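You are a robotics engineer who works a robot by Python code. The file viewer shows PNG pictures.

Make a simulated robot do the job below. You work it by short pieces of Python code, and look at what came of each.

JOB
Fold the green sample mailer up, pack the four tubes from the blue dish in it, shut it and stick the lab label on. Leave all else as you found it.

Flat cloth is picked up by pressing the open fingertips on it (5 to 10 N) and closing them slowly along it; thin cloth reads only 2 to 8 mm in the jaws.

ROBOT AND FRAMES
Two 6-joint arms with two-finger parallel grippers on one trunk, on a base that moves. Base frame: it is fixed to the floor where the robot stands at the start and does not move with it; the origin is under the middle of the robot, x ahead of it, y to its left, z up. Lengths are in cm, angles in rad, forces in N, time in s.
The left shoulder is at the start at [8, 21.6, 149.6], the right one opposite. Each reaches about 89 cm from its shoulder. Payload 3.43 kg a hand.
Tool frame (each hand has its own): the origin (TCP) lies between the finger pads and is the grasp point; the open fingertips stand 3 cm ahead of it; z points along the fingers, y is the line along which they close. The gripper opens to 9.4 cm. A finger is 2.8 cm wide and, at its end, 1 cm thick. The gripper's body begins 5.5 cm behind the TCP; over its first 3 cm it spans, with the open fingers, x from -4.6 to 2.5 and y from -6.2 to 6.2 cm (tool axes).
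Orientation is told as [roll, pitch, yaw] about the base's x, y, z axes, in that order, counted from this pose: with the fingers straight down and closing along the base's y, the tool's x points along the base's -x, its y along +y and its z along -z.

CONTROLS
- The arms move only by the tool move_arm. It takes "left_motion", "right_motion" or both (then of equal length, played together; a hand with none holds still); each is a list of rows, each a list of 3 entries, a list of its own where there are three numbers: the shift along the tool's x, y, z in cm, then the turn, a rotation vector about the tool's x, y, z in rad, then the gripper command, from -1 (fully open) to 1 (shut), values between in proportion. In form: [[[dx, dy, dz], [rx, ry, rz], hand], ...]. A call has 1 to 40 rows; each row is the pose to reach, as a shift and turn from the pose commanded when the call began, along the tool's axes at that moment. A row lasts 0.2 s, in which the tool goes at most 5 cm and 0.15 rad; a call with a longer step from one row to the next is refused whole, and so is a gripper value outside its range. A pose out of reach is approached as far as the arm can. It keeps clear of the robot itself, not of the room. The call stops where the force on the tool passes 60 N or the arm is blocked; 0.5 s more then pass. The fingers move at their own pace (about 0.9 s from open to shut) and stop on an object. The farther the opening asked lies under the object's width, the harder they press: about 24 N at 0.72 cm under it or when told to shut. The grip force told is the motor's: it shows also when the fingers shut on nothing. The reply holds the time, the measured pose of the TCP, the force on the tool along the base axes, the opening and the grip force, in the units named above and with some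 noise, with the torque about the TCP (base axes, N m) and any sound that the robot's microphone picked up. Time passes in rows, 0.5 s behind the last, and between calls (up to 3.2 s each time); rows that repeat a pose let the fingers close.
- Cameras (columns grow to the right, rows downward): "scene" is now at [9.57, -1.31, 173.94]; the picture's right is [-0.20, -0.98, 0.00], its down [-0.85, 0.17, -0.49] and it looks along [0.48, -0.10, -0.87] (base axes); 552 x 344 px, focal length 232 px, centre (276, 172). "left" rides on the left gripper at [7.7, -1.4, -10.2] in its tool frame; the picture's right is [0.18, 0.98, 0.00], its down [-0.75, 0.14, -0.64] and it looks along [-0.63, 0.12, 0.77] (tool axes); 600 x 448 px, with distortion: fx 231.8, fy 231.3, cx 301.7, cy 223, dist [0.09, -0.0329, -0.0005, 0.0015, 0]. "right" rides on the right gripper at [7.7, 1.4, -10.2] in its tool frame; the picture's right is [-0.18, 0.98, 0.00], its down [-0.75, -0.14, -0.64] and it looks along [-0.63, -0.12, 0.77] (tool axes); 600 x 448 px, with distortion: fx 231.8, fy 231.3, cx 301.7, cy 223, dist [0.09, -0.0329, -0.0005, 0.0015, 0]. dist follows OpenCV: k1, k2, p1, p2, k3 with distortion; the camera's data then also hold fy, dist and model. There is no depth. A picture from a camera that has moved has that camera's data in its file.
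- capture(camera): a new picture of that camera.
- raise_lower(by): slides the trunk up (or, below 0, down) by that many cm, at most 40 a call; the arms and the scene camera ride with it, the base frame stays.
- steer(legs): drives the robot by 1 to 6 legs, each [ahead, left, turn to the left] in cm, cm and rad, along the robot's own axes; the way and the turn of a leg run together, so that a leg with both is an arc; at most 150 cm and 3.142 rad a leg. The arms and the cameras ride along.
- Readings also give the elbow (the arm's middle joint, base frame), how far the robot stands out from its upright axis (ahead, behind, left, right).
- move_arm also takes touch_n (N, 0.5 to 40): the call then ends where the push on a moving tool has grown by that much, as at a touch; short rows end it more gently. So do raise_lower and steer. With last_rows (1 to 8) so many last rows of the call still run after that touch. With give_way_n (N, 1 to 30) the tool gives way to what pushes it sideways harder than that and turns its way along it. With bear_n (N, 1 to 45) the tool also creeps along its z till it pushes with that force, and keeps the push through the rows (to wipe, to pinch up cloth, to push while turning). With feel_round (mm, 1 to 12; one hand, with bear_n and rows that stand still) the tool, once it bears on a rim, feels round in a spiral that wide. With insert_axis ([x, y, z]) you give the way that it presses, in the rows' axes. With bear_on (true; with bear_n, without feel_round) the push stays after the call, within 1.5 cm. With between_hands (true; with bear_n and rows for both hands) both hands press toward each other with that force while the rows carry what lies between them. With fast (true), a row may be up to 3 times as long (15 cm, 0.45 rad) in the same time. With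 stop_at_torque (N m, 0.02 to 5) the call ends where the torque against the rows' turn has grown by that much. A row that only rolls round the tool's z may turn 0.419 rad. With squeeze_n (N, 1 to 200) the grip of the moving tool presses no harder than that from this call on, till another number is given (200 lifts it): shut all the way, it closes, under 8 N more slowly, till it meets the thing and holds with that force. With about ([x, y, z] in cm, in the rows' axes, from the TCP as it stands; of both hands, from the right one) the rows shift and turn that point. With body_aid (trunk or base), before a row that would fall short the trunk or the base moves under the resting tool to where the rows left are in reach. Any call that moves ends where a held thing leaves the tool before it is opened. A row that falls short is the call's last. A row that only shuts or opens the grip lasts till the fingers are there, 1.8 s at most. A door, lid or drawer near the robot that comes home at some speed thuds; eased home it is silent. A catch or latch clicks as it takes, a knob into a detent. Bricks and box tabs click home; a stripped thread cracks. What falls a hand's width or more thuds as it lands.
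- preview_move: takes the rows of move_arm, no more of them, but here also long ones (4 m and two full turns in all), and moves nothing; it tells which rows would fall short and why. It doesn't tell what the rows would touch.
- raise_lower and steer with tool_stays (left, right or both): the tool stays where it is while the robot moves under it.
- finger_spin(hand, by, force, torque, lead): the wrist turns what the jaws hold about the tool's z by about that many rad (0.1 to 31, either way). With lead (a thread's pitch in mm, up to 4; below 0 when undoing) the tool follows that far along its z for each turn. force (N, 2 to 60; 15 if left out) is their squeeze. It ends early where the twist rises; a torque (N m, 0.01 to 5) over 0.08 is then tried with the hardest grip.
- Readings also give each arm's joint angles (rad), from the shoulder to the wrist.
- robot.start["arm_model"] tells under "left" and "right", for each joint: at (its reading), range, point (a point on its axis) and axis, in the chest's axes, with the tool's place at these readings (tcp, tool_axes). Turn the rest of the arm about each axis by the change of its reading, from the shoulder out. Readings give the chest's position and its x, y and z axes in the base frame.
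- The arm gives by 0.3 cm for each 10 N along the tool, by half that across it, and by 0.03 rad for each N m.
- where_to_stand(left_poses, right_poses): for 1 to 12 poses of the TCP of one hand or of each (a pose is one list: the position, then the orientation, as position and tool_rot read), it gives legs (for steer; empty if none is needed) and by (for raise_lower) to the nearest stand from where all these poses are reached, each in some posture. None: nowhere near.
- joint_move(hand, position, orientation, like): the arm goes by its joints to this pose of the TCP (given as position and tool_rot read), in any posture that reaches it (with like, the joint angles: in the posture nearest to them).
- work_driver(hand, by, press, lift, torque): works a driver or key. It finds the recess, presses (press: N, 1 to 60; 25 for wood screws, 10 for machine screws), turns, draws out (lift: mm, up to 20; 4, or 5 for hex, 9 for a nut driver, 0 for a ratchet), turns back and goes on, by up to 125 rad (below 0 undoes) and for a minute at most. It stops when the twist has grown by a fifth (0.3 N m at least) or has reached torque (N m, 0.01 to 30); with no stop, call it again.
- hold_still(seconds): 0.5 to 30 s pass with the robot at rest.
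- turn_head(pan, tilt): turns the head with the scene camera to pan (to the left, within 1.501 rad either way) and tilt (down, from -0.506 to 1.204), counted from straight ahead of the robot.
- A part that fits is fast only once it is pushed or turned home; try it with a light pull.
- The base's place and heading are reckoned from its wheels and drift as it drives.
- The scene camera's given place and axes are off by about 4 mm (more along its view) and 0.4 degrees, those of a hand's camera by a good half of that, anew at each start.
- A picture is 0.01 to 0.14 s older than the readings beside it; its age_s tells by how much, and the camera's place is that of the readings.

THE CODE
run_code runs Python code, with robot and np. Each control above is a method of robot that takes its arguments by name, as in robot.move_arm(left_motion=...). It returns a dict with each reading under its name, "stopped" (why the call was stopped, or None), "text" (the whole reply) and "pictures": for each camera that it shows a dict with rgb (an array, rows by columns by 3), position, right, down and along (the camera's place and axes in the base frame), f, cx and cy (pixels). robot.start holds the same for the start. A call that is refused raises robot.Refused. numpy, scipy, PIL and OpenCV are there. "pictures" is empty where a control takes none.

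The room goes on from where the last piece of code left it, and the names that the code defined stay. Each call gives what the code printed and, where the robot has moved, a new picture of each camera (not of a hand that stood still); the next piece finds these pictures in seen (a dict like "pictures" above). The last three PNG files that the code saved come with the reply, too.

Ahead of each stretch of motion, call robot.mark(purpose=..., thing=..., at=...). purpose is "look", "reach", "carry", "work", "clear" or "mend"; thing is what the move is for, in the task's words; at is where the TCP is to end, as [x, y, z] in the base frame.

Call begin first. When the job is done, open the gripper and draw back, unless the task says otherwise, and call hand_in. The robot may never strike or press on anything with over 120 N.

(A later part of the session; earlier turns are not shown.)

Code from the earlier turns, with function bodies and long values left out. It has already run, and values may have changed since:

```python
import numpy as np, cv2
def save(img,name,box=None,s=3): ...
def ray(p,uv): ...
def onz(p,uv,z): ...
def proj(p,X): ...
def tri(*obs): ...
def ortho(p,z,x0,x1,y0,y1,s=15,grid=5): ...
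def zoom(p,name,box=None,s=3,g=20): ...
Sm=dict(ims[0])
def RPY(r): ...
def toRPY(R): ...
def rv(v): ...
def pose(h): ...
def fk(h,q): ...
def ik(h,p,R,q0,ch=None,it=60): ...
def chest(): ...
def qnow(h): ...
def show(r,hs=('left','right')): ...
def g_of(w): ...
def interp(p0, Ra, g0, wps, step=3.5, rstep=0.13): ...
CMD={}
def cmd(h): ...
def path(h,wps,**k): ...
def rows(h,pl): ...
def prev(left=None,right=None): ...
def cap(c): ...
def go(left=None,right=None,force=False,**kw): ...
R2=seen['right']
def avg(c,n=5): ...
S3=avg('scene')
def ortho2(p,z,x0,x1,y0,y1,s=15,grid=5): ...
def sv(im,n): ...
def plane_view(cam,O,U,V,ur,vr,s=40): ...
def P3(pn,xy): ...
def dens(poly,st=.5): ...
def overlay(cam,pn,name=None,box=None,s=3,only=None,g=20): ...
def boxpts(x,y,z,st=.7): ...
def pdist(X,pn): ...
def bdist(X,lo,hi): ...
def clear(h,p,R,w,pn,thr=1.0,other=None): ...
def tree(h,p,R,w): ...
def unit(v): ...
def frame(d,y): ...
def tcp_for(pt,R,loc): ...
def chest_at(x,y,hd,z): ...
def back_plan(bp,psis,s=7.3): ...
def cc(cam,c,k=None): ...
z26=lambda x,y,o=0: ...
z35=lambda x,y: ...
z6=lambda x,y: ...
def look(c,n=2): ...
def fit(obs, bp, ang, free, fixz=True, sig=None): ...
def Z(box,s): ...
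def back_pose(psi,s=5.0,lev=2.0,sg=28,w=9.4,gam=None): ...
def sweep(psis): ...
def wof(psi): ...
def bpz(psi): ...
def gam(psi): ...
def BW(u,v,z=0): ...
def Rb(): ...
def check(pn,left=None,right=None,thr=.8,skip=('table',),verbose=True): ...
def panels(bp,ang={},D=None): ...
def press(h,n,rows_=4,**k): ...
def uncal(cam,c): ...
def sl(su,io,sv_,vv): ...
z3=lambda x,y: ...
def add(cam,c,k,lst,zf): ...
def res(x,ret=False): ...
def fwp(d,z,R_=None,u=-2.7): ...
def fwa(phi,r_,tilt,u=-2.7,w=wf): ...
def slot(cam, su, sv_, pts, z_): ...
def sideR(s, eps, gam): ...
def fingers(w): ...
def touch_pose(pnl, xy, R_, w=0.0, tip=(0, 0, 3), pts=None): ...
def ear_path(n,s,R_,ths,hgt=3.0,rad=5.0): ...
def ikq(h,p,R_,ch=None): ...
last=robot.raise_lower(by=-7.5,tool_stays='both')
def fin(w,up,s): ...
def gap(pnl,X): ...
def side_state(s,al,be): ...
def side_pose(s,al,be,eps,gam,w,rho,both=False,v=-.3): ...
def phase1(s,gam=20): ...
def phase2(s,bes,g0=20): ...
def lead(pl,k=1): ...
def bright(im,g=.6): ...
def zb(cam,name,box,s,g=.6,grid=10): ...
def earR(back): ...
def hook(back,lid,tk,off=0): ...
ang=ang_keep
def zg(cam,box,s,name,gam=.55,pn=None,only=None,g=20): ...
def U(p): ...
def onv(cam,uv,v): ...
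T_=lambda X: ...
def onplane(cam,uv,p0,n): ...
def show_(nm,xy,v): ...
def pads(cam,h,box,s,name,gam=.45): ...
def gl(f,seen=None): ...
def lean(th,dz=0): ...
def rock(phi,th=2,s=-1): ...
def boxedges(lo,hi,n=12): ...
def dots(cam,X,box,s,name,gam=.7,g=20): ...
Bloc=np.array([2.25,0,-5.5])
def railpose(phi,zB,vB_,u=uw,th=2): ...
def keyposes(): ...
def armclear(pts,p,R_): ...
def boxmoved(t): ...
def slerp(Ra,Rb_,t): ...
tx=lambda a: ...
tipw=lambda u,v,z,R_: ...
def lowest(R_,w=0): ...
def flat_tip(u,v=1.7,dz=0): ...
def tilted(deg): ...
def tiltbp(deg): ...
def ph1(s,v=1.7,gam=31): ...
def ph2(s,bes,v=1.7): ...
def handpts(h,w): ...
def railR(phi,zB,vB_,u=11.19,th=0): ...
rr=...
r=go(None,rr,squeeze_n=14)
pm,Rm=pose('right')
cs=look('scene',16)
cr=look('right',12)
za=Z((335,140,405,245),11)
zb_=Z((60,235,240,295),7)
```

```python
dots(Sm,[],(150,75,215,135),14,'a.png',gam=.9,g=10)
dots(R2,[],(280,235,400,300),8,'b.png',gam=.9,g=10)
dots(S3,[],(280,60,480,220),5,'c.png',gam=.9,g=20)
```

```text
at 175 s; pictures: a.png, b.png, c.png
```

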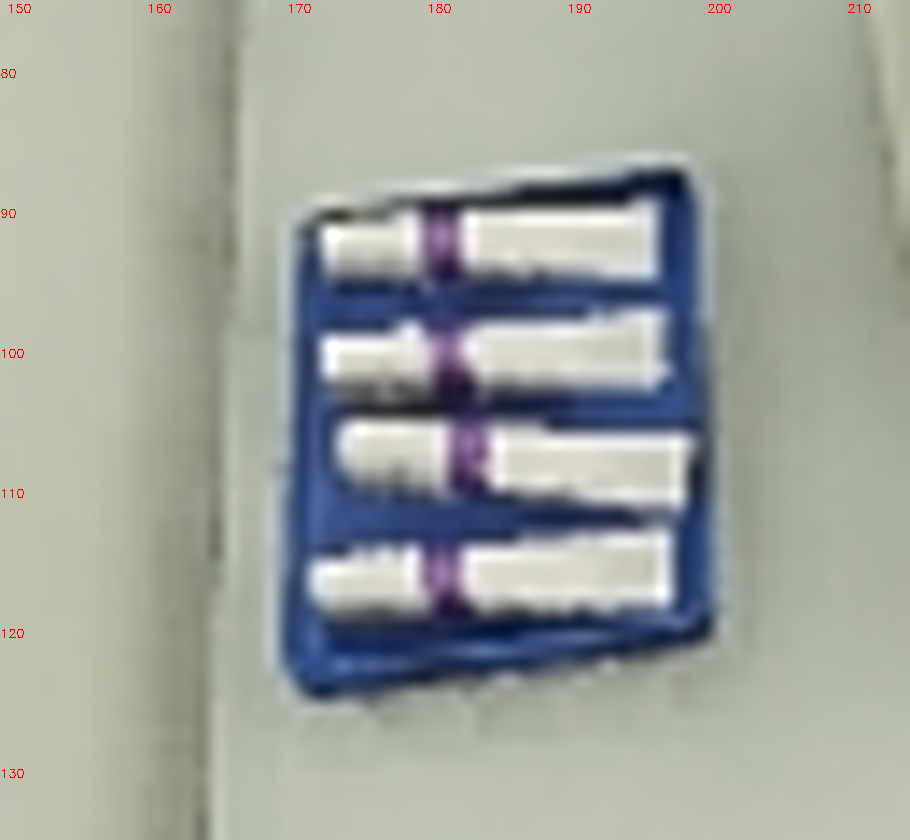

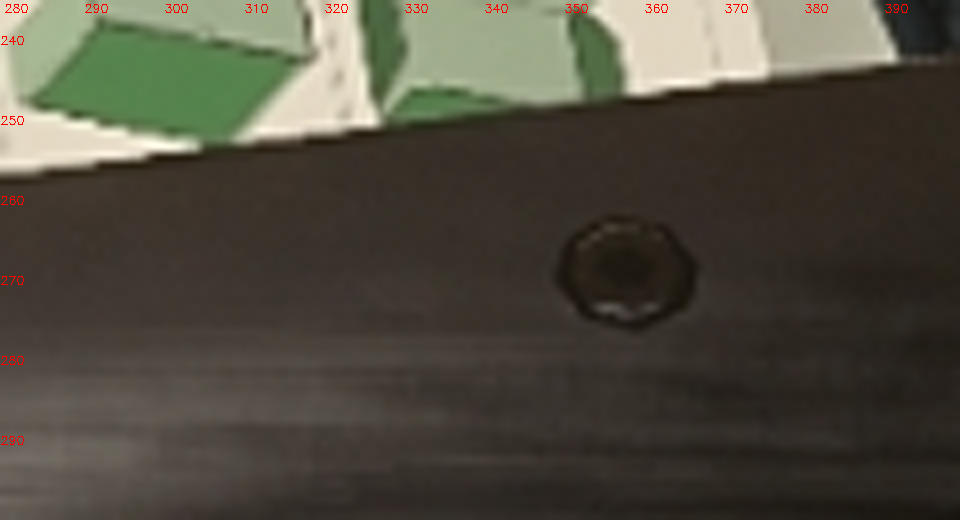

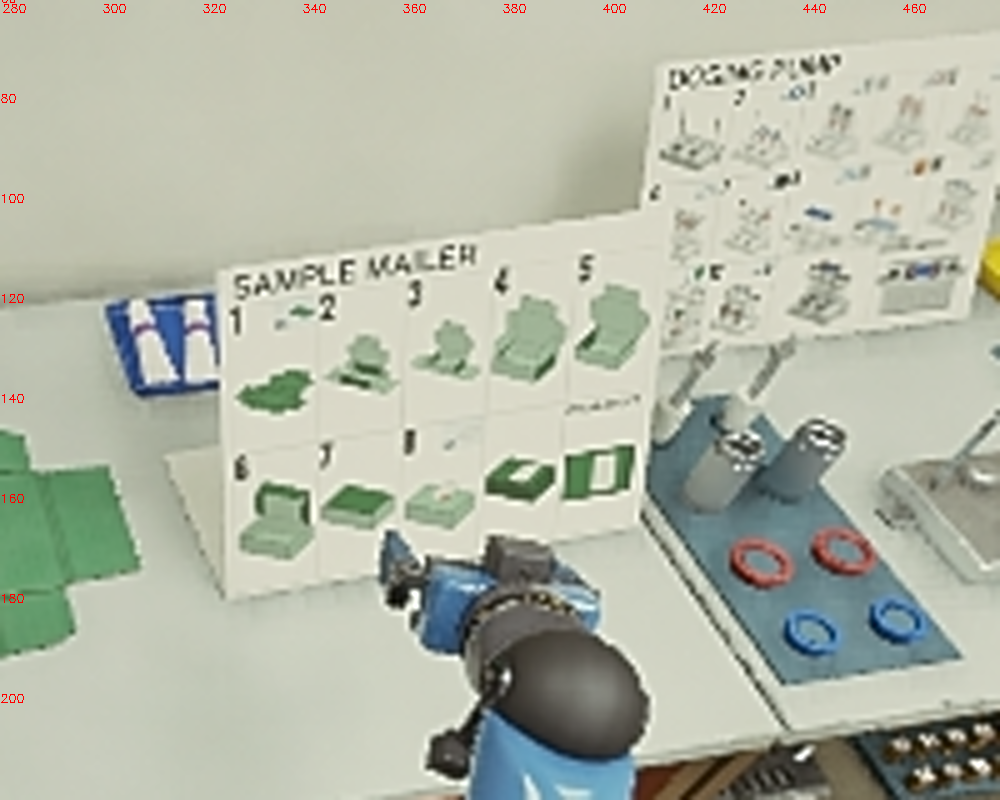

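```python
def toolR(tilt,yaw=0,lean_=0):
    t=np.radians(tilt);return rv([0,0,yaw])@rv([0,-np.radians(lean_),0])@frame([0,np.sin(t),-np.cos(t)],[-1,0,0])
print(toolR(40,0,10)[:,2])
for zc in (134.3,128,126,124):
    ch=chest_at(57.7,-57.25,1.558,zc);print('chest',zc)
    for nm,p_,R_ in (('rim',[90.4,26,91.2],toolR(42,-.04,8)),('rim+',[89.8,24,95],toolR(42,-.04,8)),('rim moved',[71.5,19,91.2],toolR(42,-.04,8)),('t1',[75.3,20.5,91.3],toolR(24,-.04)),('t3',[86,20.5,91.3],toolR(24,-.04,5)),('t4',[91,20.5,91.3],toolR(24,-.04,18)),('pl L',BW(-6.5,0,3.2),toolR(24,-.226)),('pl R',BW(6.5,0,3.2),toolR(24,-.226)),('over R',BW(6.5,-2,12),toolR(24,-.226)),('via',[68,-5,101],toolR(24,-.1))):
        q,e,pts=ikq('right',np.array(p_,float),R_,ch)
        print('  ',nm,round(e,2),q.round(2),np.round(armclear(pts,np.array(p_,float),R_),1),'elbow',pts[2].round(0))
```

```text
[ 0.133  0.643 -0.754]
chest 134.3
   rim 0.1 [ 0.12  1.05  0.22 -0.08 -0.52 -0.09] [ 5.5  9.1 37.9] elbow [ 84. -17. 119.]
   rim+ 0.02 [ 0.12  0.8   0.84 -0.06 -0.9  -0.12] [ 5.7 12.9 34. ] elbow [ 83. -21. 112.]
   rim moved 0.0 [-0.2   0.62  1.05 -0.31 -0.98  0.26] [22.6  9.1 21.8] elbow [ 75. -26. 107.]
   t1 0.01 [-0.08  0.87  0.7  -0.05 -1.15  0.12] [16.8 10.6 29.2] elbow [ 77. -19. 114.]
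   t3 0.0 [ 0.06  0.88  0.68 -0.07 -1.14 -0.04] [ 8.7 10.6 34. ] elbow [ 82. -19. 114.]
   t4 0.01 [ 0.08  0.9   0.61 -0.3  -1.08 -0.03] [ 8.  10.3 34.6] elbow [ 82. -19. 115.]
   pl L 0.01 [-0.72  0.82  0.79 -0.34 -1.37  0.96] [43.9 10.7 14.2] elbow [ 60. -28. 112.]
   pl R 0.0 [-0.57  0.47  1.42 -0.29 -1.58  0.74] [37.7 10.7 11.5] elbow [ 69. -33. 104.]
   over R 0.0 [-0.6   0.52  1.63 -0.31 -1.84  0.68] [39.2 16.6 15.3] elbow [ 68. -32. 105.]
   via 0.0 [-0.34  0.26  2.08 -0.18 -1.95  0.32] [27.  16.6 19.9] elbow [ 75. -37. 100.]
chest 128
   rim 0.0 [ 0.12  0.89  0.73 -0.05 -0.88 -0.13] [ 5.8  9.1 32.9] elbow [ 83. -19. 108.]
   rim+ 0.01 [ 0.12  0.81  1.02 -0.05 -1.08 -0.14] [ 5.8 12.9 31.6] elbow [ 83. -21. 106.]
   rim moved 0.0 [-0.2   0.63  1.22 -0.28 -1.16  0.19] [22.5  9.1 20.5] elbow [ 75. -26. 101.]
   t1 0.0 [-0.08  0.87  0.9  -0.05 -1.35  0.11] [16.8 10.6 26.7] elbow [ 77. -20. 107.]
   t3 0.01 [ 0.06  0.87  0.89 -0.07 -1.34 -0.05] [ 8.7 10.6 30.9] elbow [ 82. -20. 107.]
   t4 0.0 [ 0.08  0.88  0.85 -0.28 -1.29 -0.1 ] [ 8.  10.3 31.4] elbow [ 82. -19. 108.]
   pl L 0.0 [-0.72  0.83  0.98 -0.33 -1.55  0.9 ] [42.1 10.7 12.2] elbow [ 60. -27. 106.]
   pl R 0.0 [-0.57  0.52  1.54 -0.3  -1.75  0.69] [36.4 10.5 11.4] elbow [ 68. -31.  98.]
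   over R 0.01 [-0.6   0.61  1.7  -0.33 -1.99  0.63] [37.4 12.4 13.4] elbow [ 66. -30. 100.]
   via 4.39 [-0.34  0.39  2.15 -0.2  -2.01  0.28] [27.  10.5 19.9] elbow [ 74. -33.  96.]
chest 126
   rim 0.0 [ 0.12  0.89  0.8  -0.05 -0.95 -0.14] [ 5.9  9.1 32.1] elbow [ 83. -19. 106.]
   rim+ 0.0 [ 0.12  0.82  1.06 -0.05 -1.13 -0.14] [ 5.9 12.9 31.1] elbow [ 83. -21. 104.]
   rim moved 0.0 [-0.2   0.64  1.26 -0.27 -1.21  0.18] [22.4  9.1 20.1] elbow [ 75. -25.  99.]
   t1 0.02 [-0.08  0.87  0.95 -0.05 -1.41  0.11] [16.7 10.6 26.1] elbow [ 77. -19. 106.]
   t3 0.01 [ 0.06  0.88  0.94 -0.07 -1.4  -0.06] [ 8.8 10.6 30.2] elbow [ 82. -19. 106.]
   t4 0.0 [ 0.08  0.88  0.9  -0.27 -1.34 -0.11] [ 8.1 10.3 30.7] elbow [ 82. -19. 106.]
   pl L 0.0 [-0.72  0.84  1.02 -0.33 -1.6   0.88] [41.6 10.7 10.9] elbow [ 60. -27. 105.]
   pl R 0.0 [-0.57  0.55  1.57 -0.3  -1.8   0.67] [35.9  9.  10.7] elbow [ 68. -31.  97.]
   over R 0.88 [-0.6   0.64  1.71 -0.34 -2.01  0.61] [36.9 11.2 12.5] elbow [ 66. -29.  99.]
   via 6.47 [-0.34  0.43  2.17 -0.21 -2.01  0.27] [27.   6.7 19.4] elbow [ 73. -32.  95.]
chest 124
   rim 0.0 [ 0.12  0.89  0.86 -0.05 -1.01 -0.14] [ 5.9  9.1 31.5] elbow [ 83. -19. 104.]
   rim+ 0.0 [ 0.12  0.84  1.09 -0.05 -1.18 -0.14] [ 5.9 12.9 30.7] elbow [ 83. -20. 102.]
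   rim moved 0.0 [-0.2   0.66  1.3  -0.27 -1.26  0.16] [22.4  9.1 19.8] elbow [ 75. -25.  98.]
   t1 0.02 [-0.08  0.89  0.99 -0.05 -1.46  0.11] [16.7 10.6 25.5] elbow [ 77. -19. 104.]
   t3 0.01 [ 0.06  0.89  0.98 -0.07 -1.45 -0.06] [ 8.8 10.6 29.7] elbow [ 82. -19. 104.]
   t4 0.0 [ 0.08  0.9   0.94 -0.27 -1.4  -0.13] [ 8.1 10.3 30.2] elbow [ 82. -19. 104.]
   pl L 0.0 [-0.72  0.86  1.05 -0.33 -1.65  0.87] [41.2 10.7  9.7] elbow [ 60. -27. 103.]
   pl R 0.0 [-0.57  0.57  1.59 -0.3  -1.85  0.66] [35.5  7.5 10. ] elbow [ 67. -30.  96.]
   over R 2.31 [-0.6   0.68  1.73 -0.35 -2.01  0.6 ] [36.5 10.1 11.6] elbow [ 65. -28.  98.]
   via 8.6 [-0.34  0.48  2.19 -0.22 -2.01  0.25] [27.   5.7 18.8] elbow [ 73. -30.  94.]
at 175 s; pictures: none, as the robot has not moved
```

```python
ang.update(oR=90,sR=88,iR=92,back=88,lid=0,front=84,dR=2,dL=15)
bpA=(47.72,3.32,88.22,-.226,0,0);bpB=(46.5,2.2,88.22,-.03,0,0)
def bpmix(t): return tuple(np.array(bpA)+(np.array(bpB)-np.array(bpA))*t)
def ride(p_,R_,a,b):
    Q=rv([0,0,b[3]-a[3]]);return np.array(b[:3])+Q@(p_-np.array(a[:3])),Q@R_
pl0,Rl0=cmd('left');print(pl0,pose('left')[0])
pr,Rr=pose('right')
Rg=toolR(42,-.09,15)
pg=np.array([89.9,24.6,91.2]);preg=pg+[-.8,-1.2,4.0]
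rr=path('right',[(pr+[0,0,.1],Rr,g_of(2.6),2),(pr+[0,-.6,2.8],Rr,g_of(3.4)),(pr+[.6,-2.2,8.3],Rr,g_of(3.4)),(np.array([66,-1,102.5]),slerp(Rr,Rg,.25),g_of(3)),(np.array([75,5,101.5]),slerp(Rr,Rg,.6),g_of(2.4)),(np.array([84,17,98]),Rg,g_of(1.9)),(preg,Rg,g_of(1.8))])
ts=[0,0,0,0,0,.1,.3,.55,.8,1]
ll=[(*ride(pl0,Rl0,bpA,bpmix(t)),1.0) for t in ts]
pl1,Rl1=ll[-1][:2]
ll+=interp(pl1,Rl1,1.0,[(pl1,Rl1,g_of(2.8),2),(pl1+[0,-.6,2.8],Rl1,g_of(3.4)),(pl1+[-.5,-2.2,8.3],Rl1,g_of(3.4)),(pl1+[-9,-3,14],Rl1,g_of(3.4))])
ll[10]=(pl1,Rl1,g_of(2.8))
pns=[panels(bpmix(ts[min(i,len(ts)-1)]),ang) for i in range(max(len(rr),len(ll)))]
check(pns,left=[(a,b,min(g,g_of(1.4))) for a,b,g in ll],right=rr,thr=.6)
prev(ll,rr)
```

```text
[36.886  5.8   91.976] [36.91  5.68 92.19]
0 left [36.9  5.8 92. ] ['f+/oL 0.3', 'f+/sL 0.2', 'f-/base 0.4', 'f-/sL 0.5', 'f-/iL 0.5', 'body/efL 0.4', 'body/oL 0.0', 'body/sL 0.1', 'body/iL 0.3']
0 right [59.4  2.5 91.4] ['f+/base 0.1', 'f+/ebR 0.1', 'f+/efR 0.3', 'f+/oR 0.3', 'f+/sR 0.1', 'f+/iR 0.0', 'f+/table 0.0', 'f-/sR 0.6', 'f-/table 0.1', 'body/efR 0.1', 'body/oR 0.3', 'body/sR 0.0', 'body/iR 0.1', 'cam/disp 1.1']
1 left [36.9  5.8 92. ] ['f+/oL 0.3', 'f+/sL 0.2', 'f-/base 0.4', 'f-/sL 0.5', 'f-/iL 0.5', 'body/efL 0.4', 'body/oL 0.0', 'body/sL 0.1', 'body/iL 0.3']
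1 right [59.2  2.6 92.2] ['body/efR 0.6', 'body/oR 0.3', 'body/sR 0.3', 'body/iR 0.2', 'cam/disp 1.0']
2 left [36.9  5.8 92. ] ['f+/oL 0.3', 'f+/sL 0.2', 'f-/base 0.4', 'f-/sL 0.5', 'f-/iL 0.5', 'body/efL 0.4', 'body/oL 0.0', 'body/sL 0.1', 'body/iL 0.3']
3 left [36.9  5.8 92. ] ['f+/oL 0.3', 'f+/sL 0.2', 'f-/base 0.4', 'f-/sL 0.5', 'f-/iL 0.5', 'body/efL 0.4', 'body/oL 0.0', 'body/sL 0.1', 'body/iL 0.3']
3 right [59.4  1.2 97.7] ['f+/sR 0.6']
4 left [36.9  5.8 92. ] ['f+/oL 0.3', 'f+/sL 0.2', 'f-/base 0.4', 'f-/sL 0.5', 'f-/iL 0.5', 'body/efL 0.4', 'body/oL 0.0', 'body/sL 0.1', 'body/iL 0.3']
5 left [36.7  5.5 92. ] ['f+/oL 0.3', 'f+/sL 0.2', 'f-/base 0.4', 'f-/sL 0.5', 'f-/iL 0.5', 'body/efL 0.4', 'body/oL 0.0', 'body/sL 0.1', 'body/iL 0.3']
6 left [36.4  4.8 92. ] ['f+/oL 0.3', 'f+/sL 0.2', 'f-/base 0.4', 'f-/sL 0.5', 'f-/iL 0.5', 'body/efL 0.4', 'body/oL 0.0', 'body/sL 0.1', 'body/iL 0.3']
7 left [36.  4. 92.] ['f+/oL 0.3', 'f+/sL 0.2', 'f-/base 0.4', 'f-/sL 0.5', 'f-/iL 0.5', 'body/efL 0.4', 'body/oL 0.0', 'body/sL 0.1', 'body/iL 0.3']
8 left [35.7  3.2 92. ] ['f+/oL 0.3', 'f+/sL 0.2', 'f-/base 0.4', 'f-/sL 0.5', 'f-/iL 0.5', 'body/efL 0.4', 'body/oL 0.0', 'body/sL 0.1', 'body/iL 0.3']
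9 left [35.4  2.5 92. ] ['f+/oL 0.3', 'f+/sL 0.2', 'f-/base 0.4', 'f-/sL 0.5', 'f-/iL 0.5', 'body/efL 0.4', 'body/oL 0.0', 'body/sL 0.1', 'body/iL 0.3']
10 left [35.4  2.5 92. ] ['f-/base 0.4', 'body/efL 0.4', 'body/oL 0.0', 'body/sL 0.1', 'body/iL 0.3']
11 left [35.4  2.5 92. ] ['f-/base 0.4', 'body/efL 0.4', 'body/oL 0.0', 'body/sL 0.1', 'body/iL 0.3']
n 19 {'left': array([ 0.28,  0.32,  2.11,  0.15, -1.85, -0.22]), 'right': array([ 0.06,  0.78,  0.86, -0.26, -0.91, -0.01])}
19 rows: every row is in reach
at 175 s; pictures: scene
```

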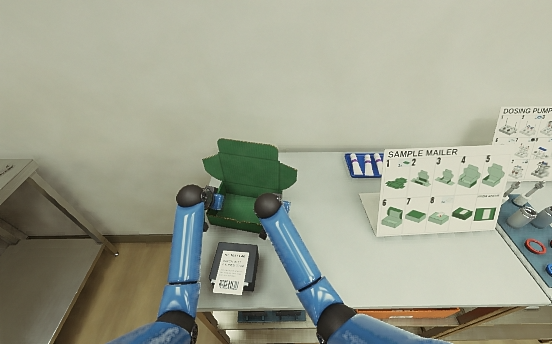

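```python
Qa=rv([0,0,bpA[3]])
rr=path('right',[(pr+[0,0,.1],Rr,g_of(2.9),2),(pr+Qa@[0,-.6,2.8],Rr,g_of(3.4)),(pr+Qa@[0,-2.2,8.3],Rr,g_of(3.4)),(np.array([66,-1,102.5]),slerp(Rr,Rg,.25),g_of(3)),(np.array([75,5,101.5]),slerp(Rr,Rg,.6),g_of(2.4)),(np.array([84,17,98]),Rg,g_of(1.9)),(preg,Rg,g_of(1.8))])
rr[0]=(rr[0][0],rr[0][1],g_of(2.9))
robot.mark(purpose="reach",thing="blue dish (its left rim; left hand squares the mailer and lets go)",at=np.round(preg,1).tolist())
r=go(ll,rr)
bp=bpB
cs=look('scene',6);cr=look('right',8);cl=look('left',4)
pn=panels(bp,ang)
overlay(cs,pn,'a.png',box=(175,110,405,260),s=5);zg(cr,(130,20,450,270),4,'b.png',gam=.8);overlay(cl,pn,'c.png',s=2)
```

```text
t 181.0 stopped None base [57.88, -57.09, 1.557] chest [57.71, -57.14, 134.1]
left [26.42, -0.59, 105.89] [0.044, -0.616, 1.505] F [0.2, -0.3, -0.6] T [-0.01, -0.01, -0.02] w 3.42 g 0.0 q [0.272, 0.302, 0.0, 2.14, 0.147, -1.836, -0.225]
right [89.04, 23.39, 95.15] [-0.345, -0.708, 1.704] F [-0.5, 0.6, 0.0] T [0.03, 0.0, 0.01] w 1.8 g 0.1 q [0.061, 0.764, 0.0, 0.901, -0.258, -0.93, -0.003]
>> left joints allow a turn about the tool's z of: [2.793, -3.142]
>> right joints allow a turn about the tool's z of: [2.967, -2.967]
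at 181 s; pictures: scene, right, left, a.png, b.png, c.png
```

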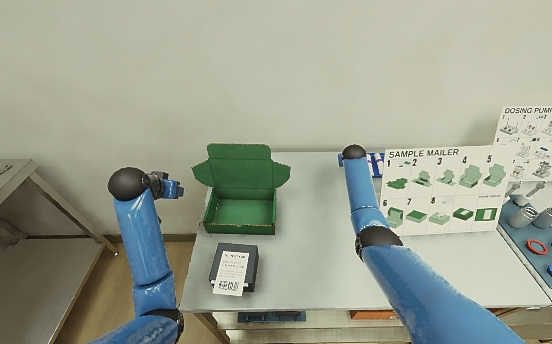

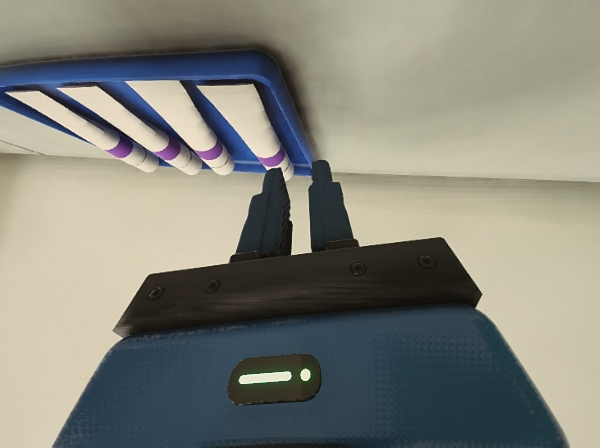

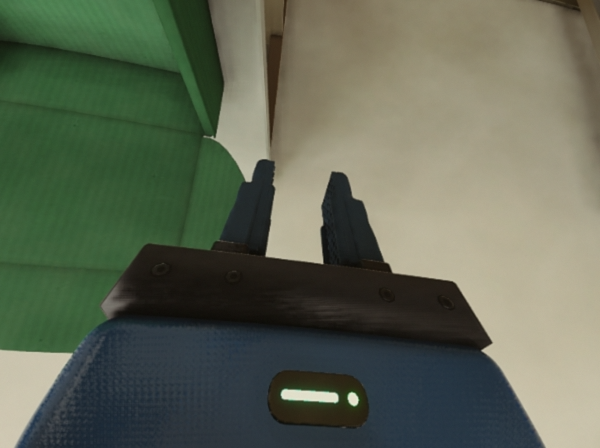

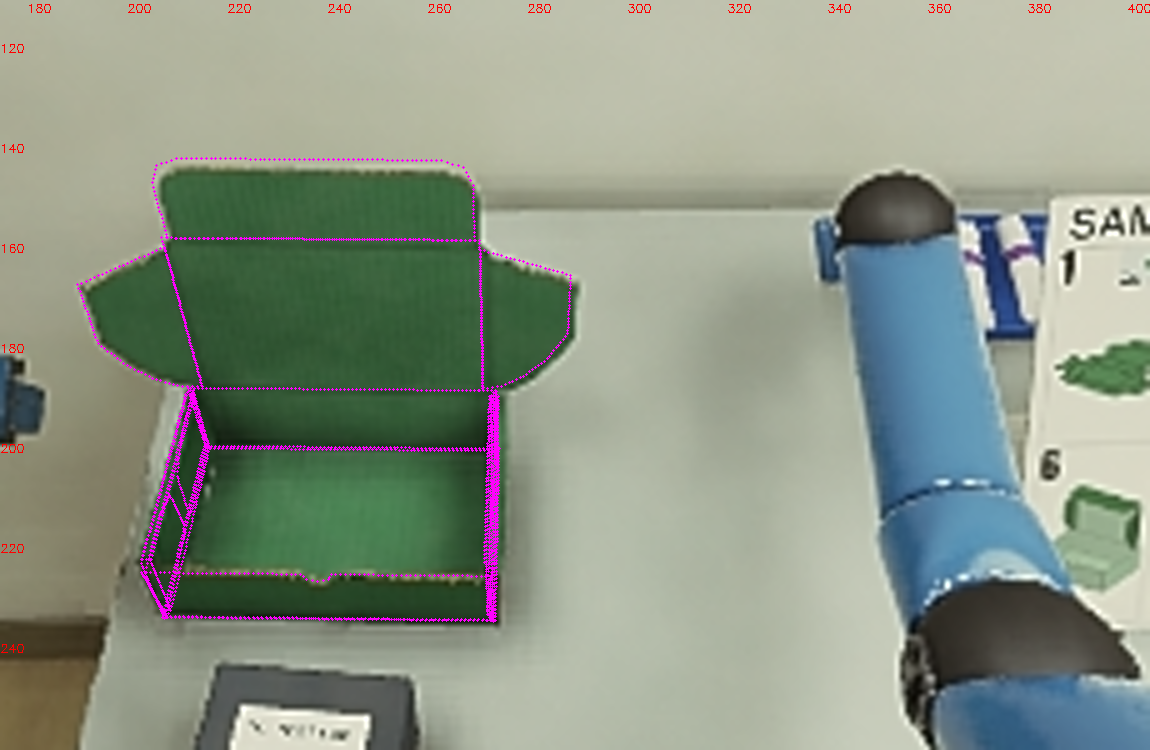

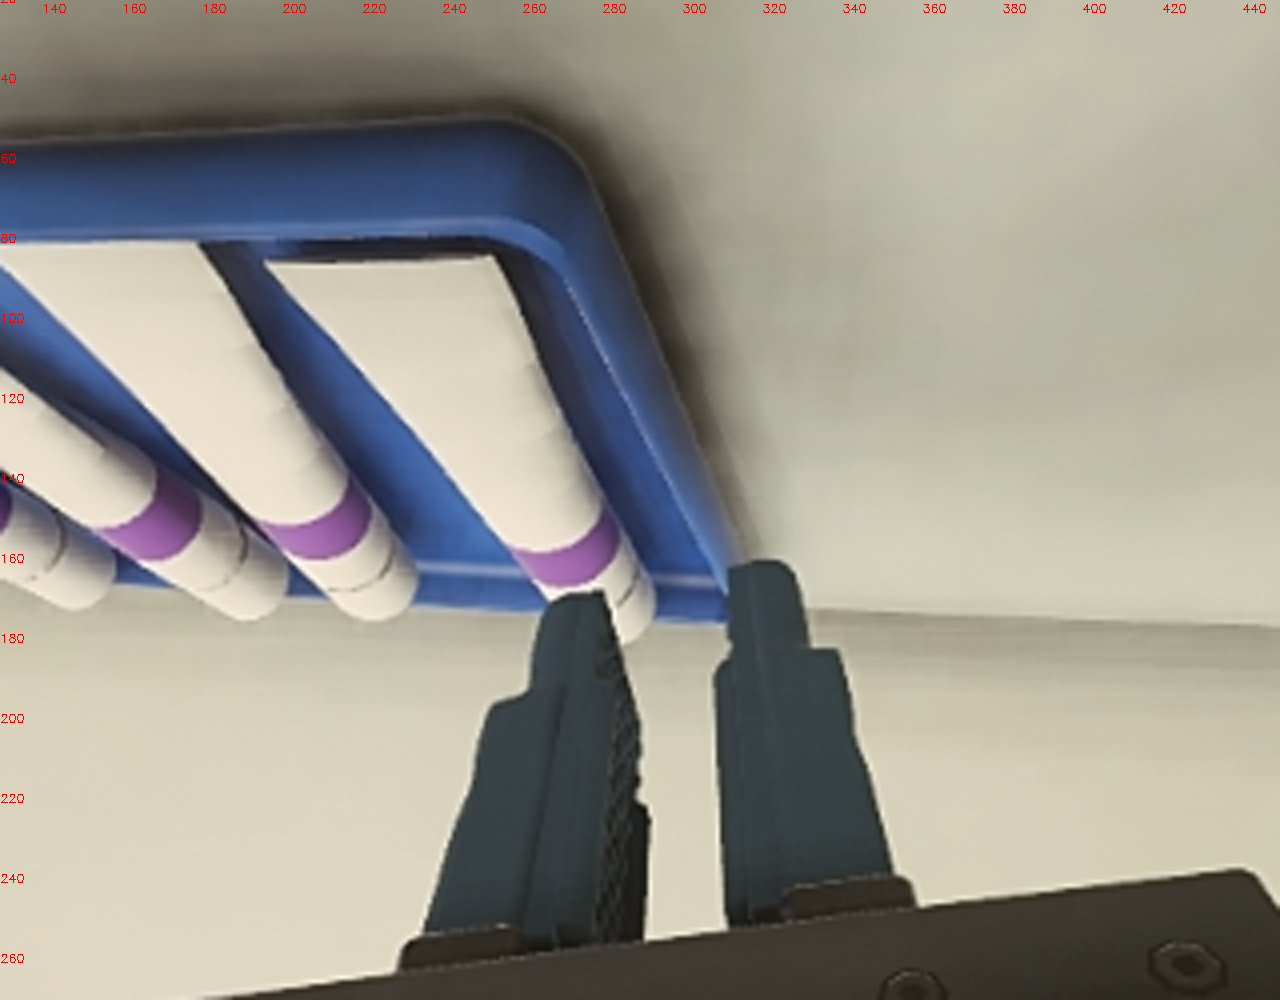

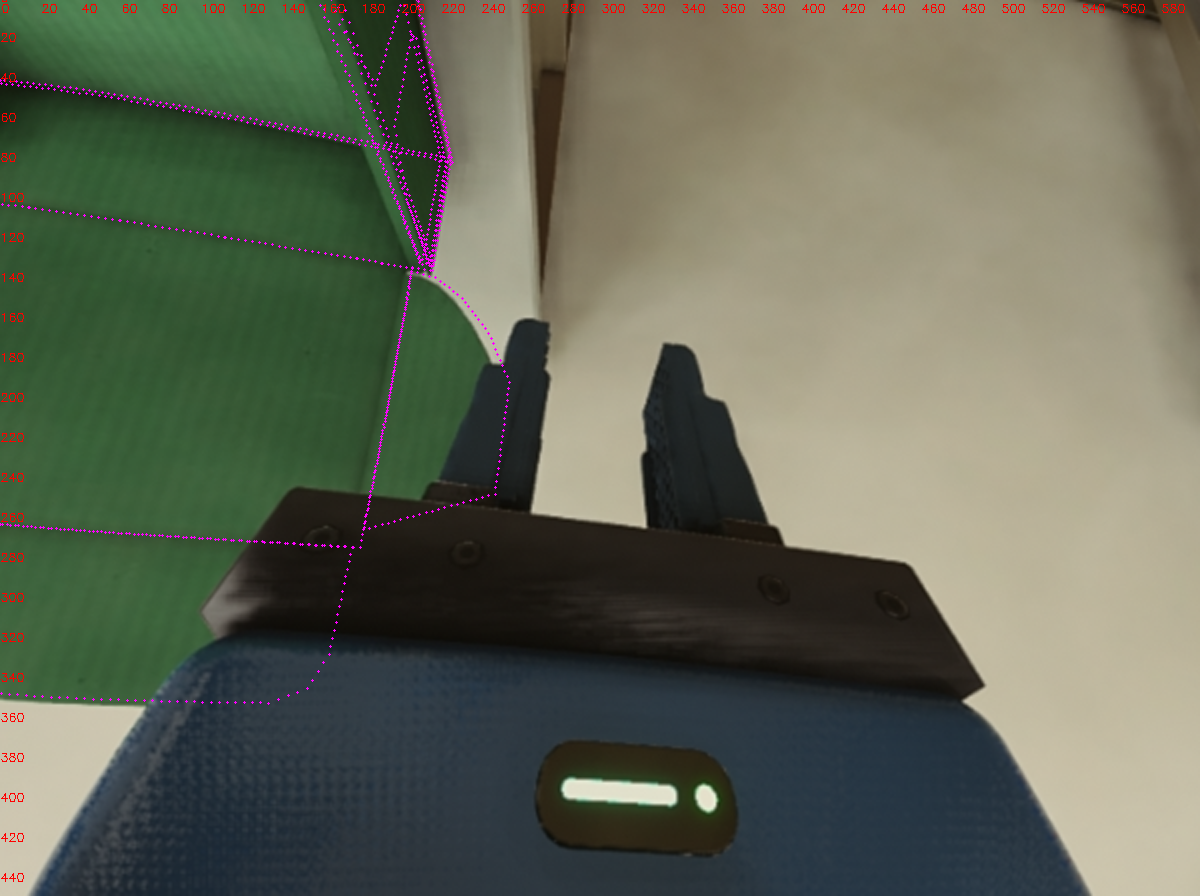

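```python
zc=Z((130,20,450,270),4)
for nm,uv,z in (('front bottom',(300,127),88.0),('front bottom2',(20,141),88.0),('left bottom',(600,205),88.05),('left bottom2',(715,480),88.05)): print(nm,onz(cr,zc(*uv),z).round(2))
yb=onz(cr,zc(300,127),88.0)[1]
for dy in (0,-.2,-.4): print('front top',onplane(cr,zc(330,222),np.array([0,yb+dy,0]),np.array([0,1.,0])).round(2))
for zt_ in (89.5,89.7):
    for nm,uv in (('rim in 1',(568,283)),('rim in 2',(650,440)),('rim in 3',(705,555)),('front rim in',(400,237)),('back rim top',(690,621)),('t1 left edge',(545,375)),('t1 left edge2',(603,505)),('t1 right',(510,548)),('t1 crimp L',(492,255)),('t1 crimp R',(265,260))): print(zt_,nm,onz(cr,zc(*uv),zt_).round(2))
print(cr['position'])
dots(cr,[],(0,30,330,200),4,'a.png',gam=.8)
```

```text
front bottom [94.56 20.46 88.  ]
front bottom2 [98.96 20.45 88.  ]
left bottom [90.94 21.85 88.05]
left bottom2 [90.93 29.52 88.05]
front top [93.9  20.46 89.29]
front top [93.73 20.26 89.45]
front top [93.57 20.06 89.62]
89.5 rim in 1 [90.99 21.34 89.5 ]
89.5 rim in 2 [90.97 25.18 89.5 ]
89.5 rim in 3 [91.07 30.07 89.5 ]
89.5 front rim in [92.89 20.47 89.5 ]
89.5 back rim top [92.52 34.75 89.5 ]
89.5 t1 left edge [92.13 23.33 89.5 ]
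89.5 t1 left edge2 [92.68 27.72 89.5 ]
89.5 t1 right [95.82 30.17 89.5 ]
89.5 t1 crimp L [91.81 20.81 89.5 ]
89.5 t1 crimp R [95.09 20.82 89.5 ]
89.7 rim in 1 [90.86 21.07 89.7 ]
89.7 rim in 2 [90.84 24.81 89.7 ]
89.7 rim in 3 [90.94 29.57 89.7 ]
89.7 front rim in [92.71 20.22 89.7 ]
89.7 back rim top [92.35 34.13 89.7 ]
89.7 t1 left edge [91.97 23.   89.7 ]
89.7 t1 left edge2 [92.5  27.28 89.7 ]
89.7 t1 right [95.56 29.67 89.7 ]
89.7 t1 crimp L [91.66 20.55 89.7 ]
89.7 t1 crimp R [94.85 20.56 89.7 ]
[85.774 10.732 97.262]
at 181 s; pictures: a.png
```

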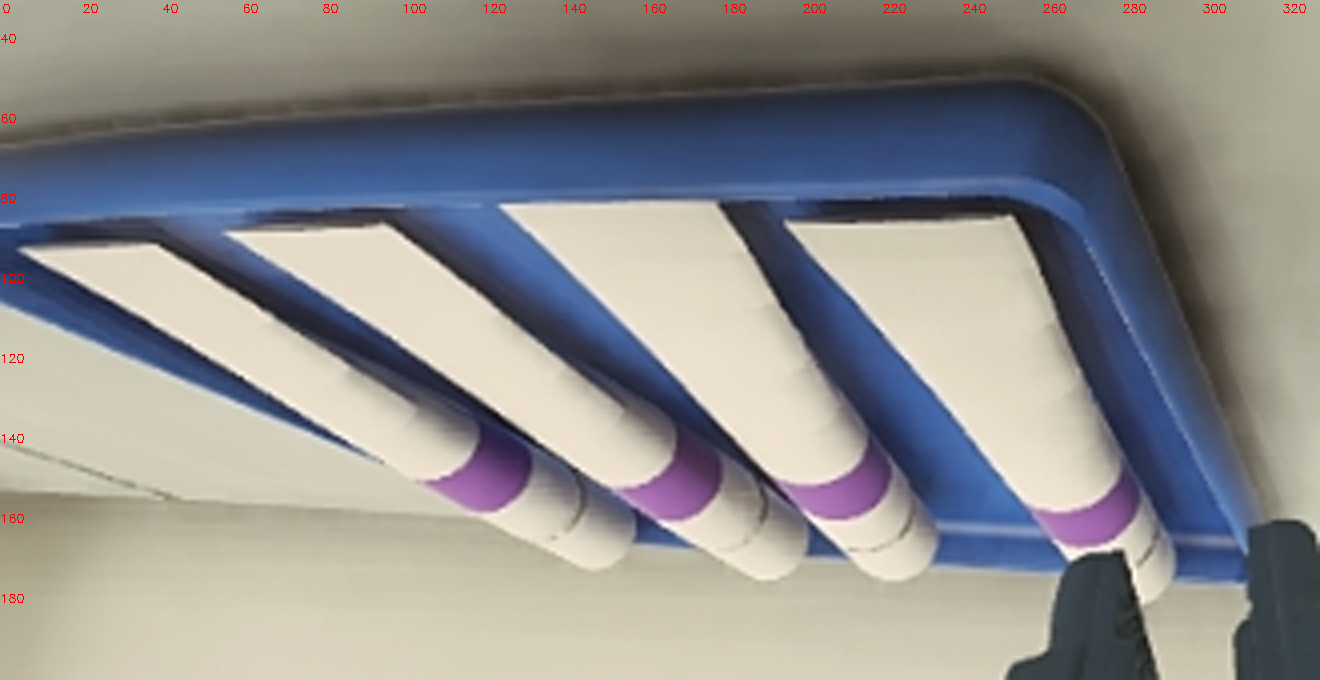

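```python
tray0=dict(left=90.7,front=20.2,back=34.9,yaw=-.005)
Rg=toolR(42,-.04,15)
cor=np.array([1.4,0,3.])
c0=np.array([90.52,26.3,88.70])
pg=tcp_for(c0,Rg,cor)
print(pg,(pg+Rg@[1.4,-.7,3]).round(2),(pg+Rg@[1.4,.7,3]).round(2),(pg+Rg@[1.4,1.7,3]).round(2))
rr=path('right',[(pg+[-.35,-.3,2.2],Rg,g_of(1.4)),(pg+[-.15,-.1,.9],Rg,g_of(1.4)),(pg+[0,0,.2],Rg,g_of(1.4)),(pg,Rg,g_of(1.4))])
rr+=[(pg+[.15,0,0],Rg,1.0),(pg+[.15,0,0],Rg,1.0)]
check({},right=[(a,b,min(g,g_of(.4))) for a,b,g in rr],thr=.1)
robot.mark(purpose="reach",thing="blue dish (its left rim)",at=np.round(pg,1).tolist())
r=go(None,rr,squeeze_n=9)
cr=look('right',6);zg(cr,(130,20,450,270),4,'b.png',gam=.8)
```

```text
[89.663 25.367 91.758] [91.2  26.27 88.88] [89.84 26.33 88.52] [88.88 26.37 88.26]
n 6 {'right': array([ 0.08,  0.9 ,  0.54, -0.24, -0.69, -0.03])}
t 182.8 stopped None base [57.88, -57.09, 1.559] chest [57.7, -57.11, 134.09]
right [89.72, 25.47, 91.73] [-0.341, -0.698, 1.765] F [-0.5, 0.1, 1.3] T [-0.04, 0.13, 0.04] w 0.48 g 16.2 q [0.084, 0.906, 0.0, 0.522, -0.23, -0.689, -0.045]
>> right joints allow a turn about the tool's z of: [2.967, -2.967]
at 183 s; pictures: scene, right, b.png
```

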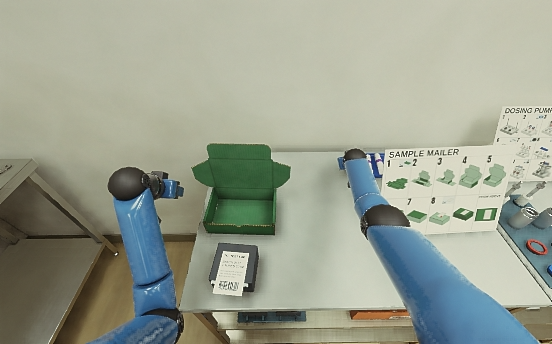

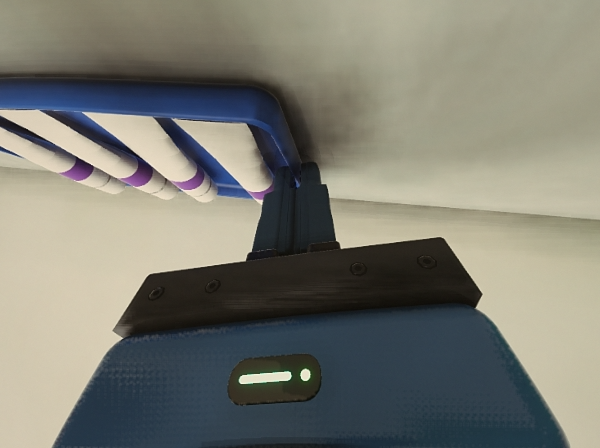

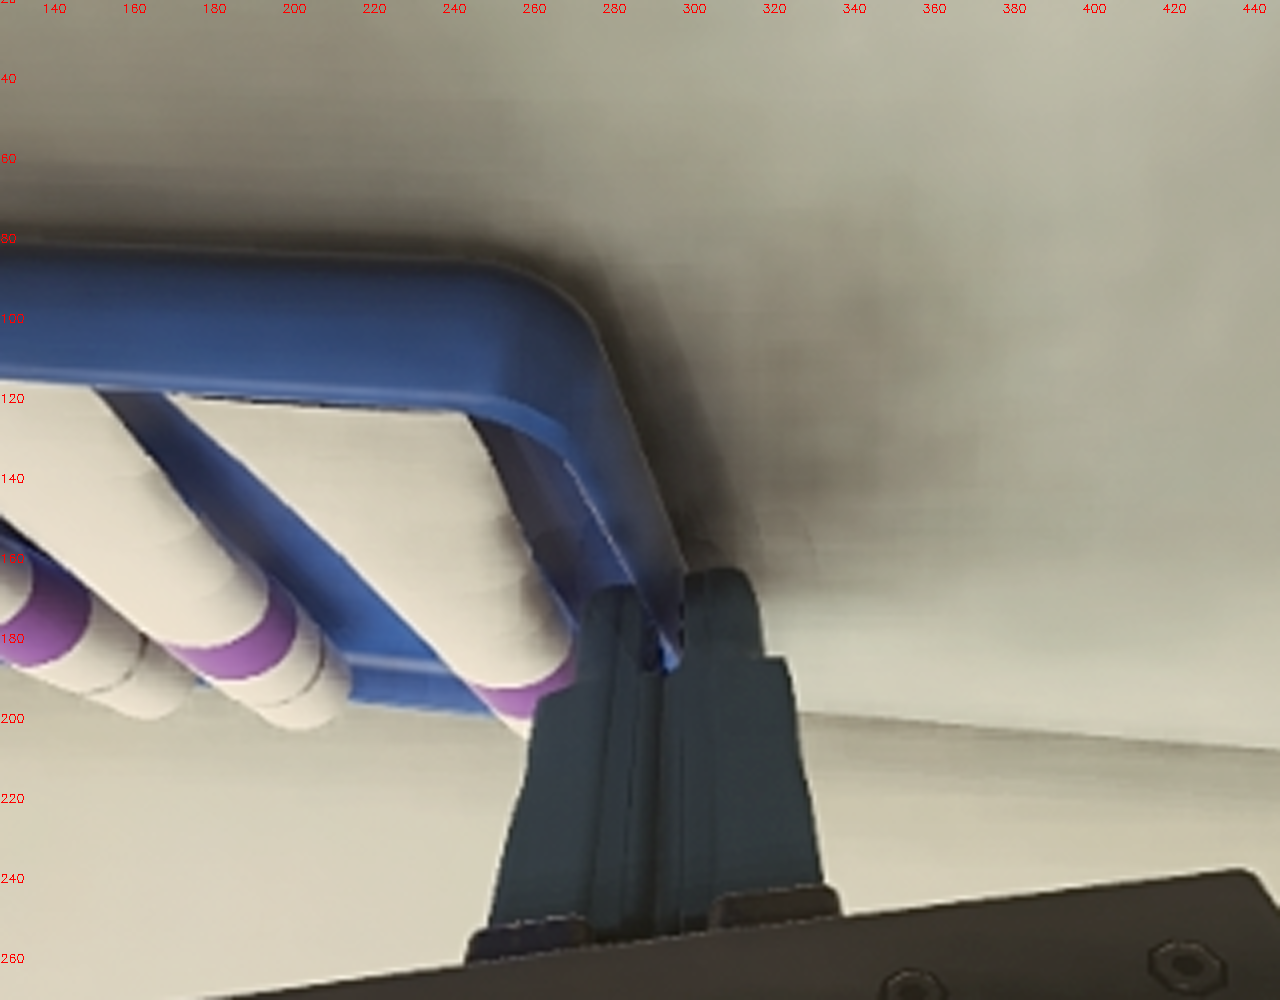

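```python
p_,R_=pose('right');c1=p_+R_@cor;print(c1)
def slide(ca,cb,la,lb,n,yaw=-.04):
    out=[]
    for k in range(1,n+1):
        t=k/n;s_=t*t*(3-2*t);le=np.interp(abs((ca+(cb-ca)*s_)[0]-90.6),[5,19],[15,4])
        Q=toolR(42,yaw,le);out.append((tcp_for(ca+(cb-ca)*s_,Q,cor),Q,1.0))
    return out
c2=c1+[-21,-6,0]
rr=slide(c1,c2,15,4,13)
bp=(46.85,2.1,88.22,-.03,0,0)
check(panels(bp,ang),right=[(a,b,g_of(.5)) for a,b,g in rr],thr=.2)
print([round(float(np.min([pdist(np.linspace(pts[2],pts[4],12),panels(bp,ang)['dR']).min()])),1) for pts in [ikq('right',a,b)[2] for a,b,g in rr[-3:]]])
robot.mark(purpose="carry",thing="blue dish (slid out from behind the card)",at=np.round(rr[-1][0],1).tolist())
r=go(None,rr)
cs=look('scene',8);cr=look('right',6)
dots(cs,[],(260,140,400,210),9,'a.png',gam=.9,g=10);zg(cr,(0,40,350,240),3.5,'b.png',gam=.8)
```

```text
[90.561 26.394 88.664]
n 13 {'right': array([-0.22,  0.64,  1.05, -0.26, -0.99,  0.29])}
[6.4, 5.8, 5.5]
t 185.9 stopped None base [57.89, -57.09, 1.557] chest [57.74, -57.19, 134.1]
right [69.52, 19.46, 91.85] [-0.107, -0.735, 1.595] F [1.6, 0.6, 2.3] T [0.04, 0.03, -0.02] w 0.31 g 8.8 q [-0.223, 0.641, 0.0, 1.033, -0.276, -0.981, 0.297]
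>> right joints allow a turn about the tool's z of: [2.618, -3.316]
at 186 s; pictures: scene, right, a.png, b.png
```

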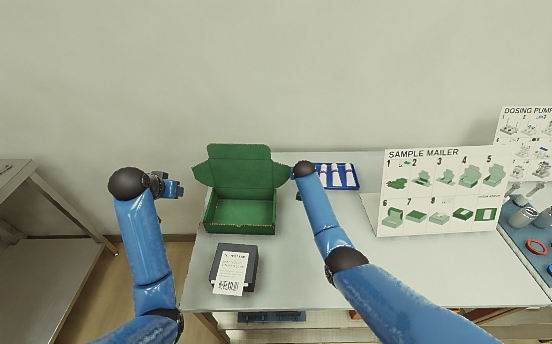

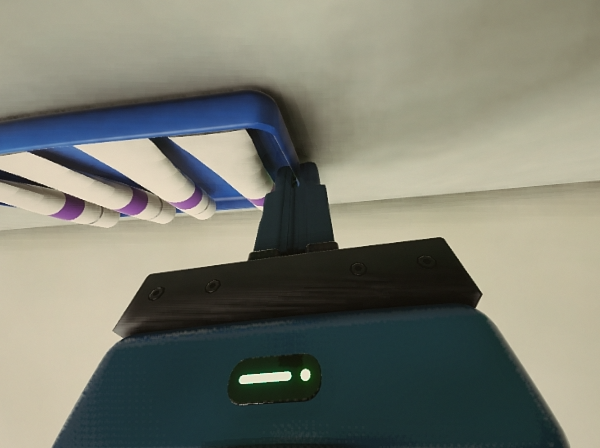

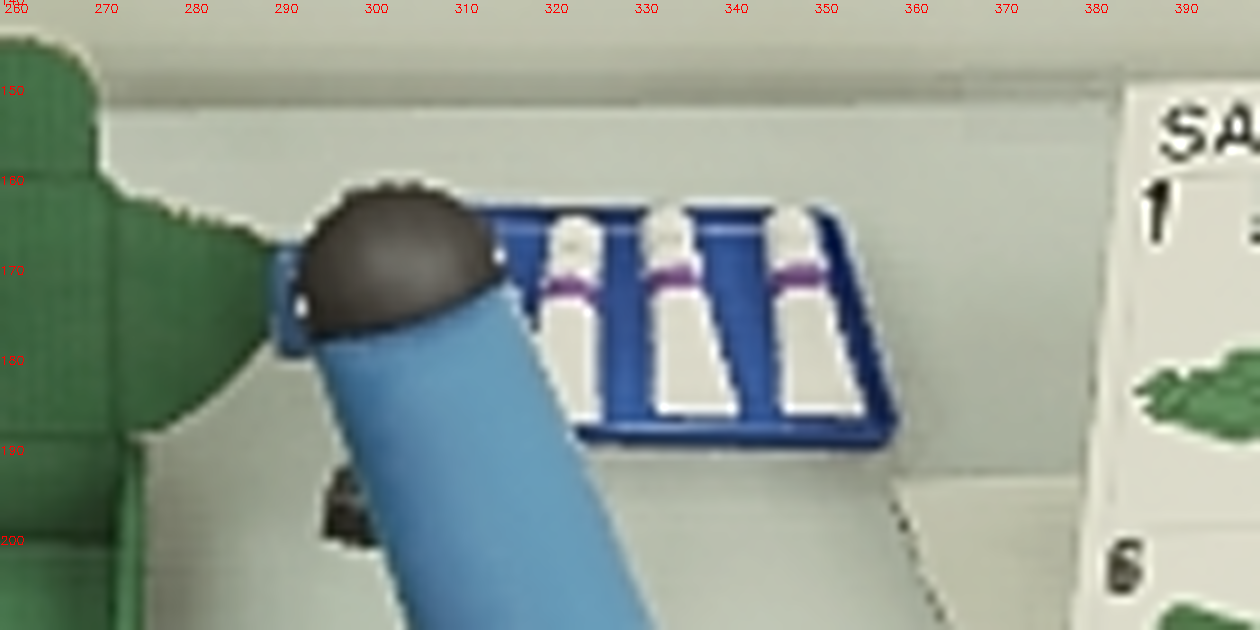

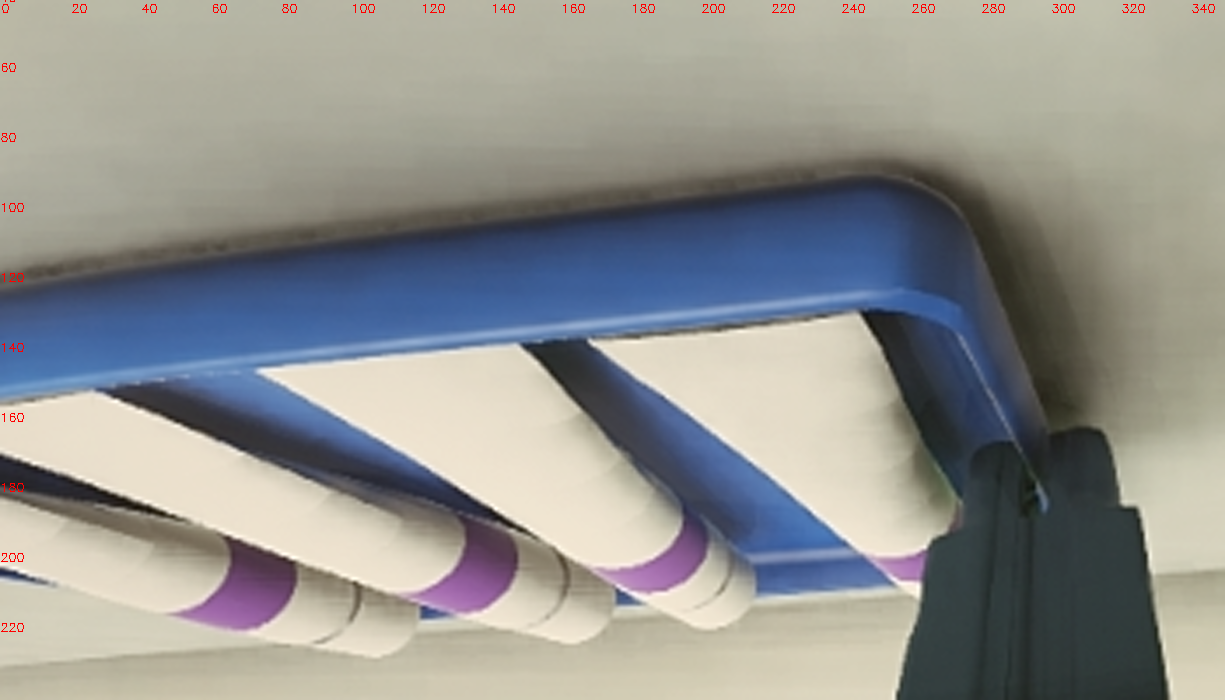

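```python
za=Z((260,140,400,210),9);zb_=Z((0,40,350,240),3.5)
for nm,uv,z in (('tray FR top',(898,425),89.45),('tray BR top',(832,207),89.45),('front bot',(600,447),88),('front bot2',(870,448),88),('back top',(480,205),89.45)): print(nm,onz(cs,za(*uv),z).round(2))
T={}
for k,(cl_,cr_,bl,br,cap_) in {2:(None,(601,421),(541,291),(600,291),(575,216)),3:((654,414),(740,414),(643,281),(699,279),(667,207)),4:((782,414),(866,415),(771,279),(829,277),(788,207))}.items():
    print(k,'crimp',[onz(cs,za(*u),88.7).round(2) for u in (cl_,cr_) if u],'band',[onz(cs,za(*u),89.6).round(2) for u in (bl,br)],'cap',onz(cs,za(*cap_),90.8).round(2))
# band edge rays in the hand camera: tangent planes
for k,(a,b) in {2:((598,568),(688,513)),3:((412,598),(462,518)),4:((172,612),(230,538))}.items():
    o,d1=ray(cr,zb_(*a));_,d2=ray(cr,zb_(*b));print(k,onplane(cr,zb_(*a),np.array([0,22.3,0]),np.array([0,1.,0])).round(2),onplane(cr,zb_(*b),np.array([0,22.3,0]),np.array([0,1.,0])).round(2))
print(onz(cr,zb_(500,228),88).round(2),onz(cr,zb_(20,288),88).round(2),onz(cr,zb_(1000,405),89.45).round(2))
```

```text
tray FR top [92.48 14.   89.45]
tray BR top [93.01 28.13 89.45]
front bot [79.4  14.18 88.  ]
front bot2 [91.56 13.9  88.  ]
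back top [75.66 28.6  89.45]
2 crimp [array([79.49, 15.12, 88.7 ])] band [array([77.75, 22.48, 89.6 ]), array([80.54, 22.43, 89.6 ])] cap [79.8  26.33 90.8 ]
3 crimp [array([81.96, 15.5 , 88.7 ]), array([85.86, 15.42, 88.7 ])] band [array([82.7 , 23.06, 89.6 ]), array([85.39, 23.14, 89.6 ])] cap [84.36 26.87 90.8 ]
4 crimp [array([87.77, 15.39, 88.7 ]), array([91.56, 15.26, 88.7 ])] band [array([88.81, 23.07, 89.6 ]), array([91.6 , 23.16, 89.6 ])] cap [90.21 26.76 90.8 ]
2 [79.86 22.3  89.97] [77.77 22.3  88.93]
3 [84.31 22.3  90.31] [83.15 22.3  88.59]
4 [90.56 22.3  90.18] [89.12 22.3  88.56]
[74.79 14.59 88.  ] [81.25 14.3  88.  ] [69.69 17.47 89.45]
at 186 s; pictures: none, as the robot has not moved
```

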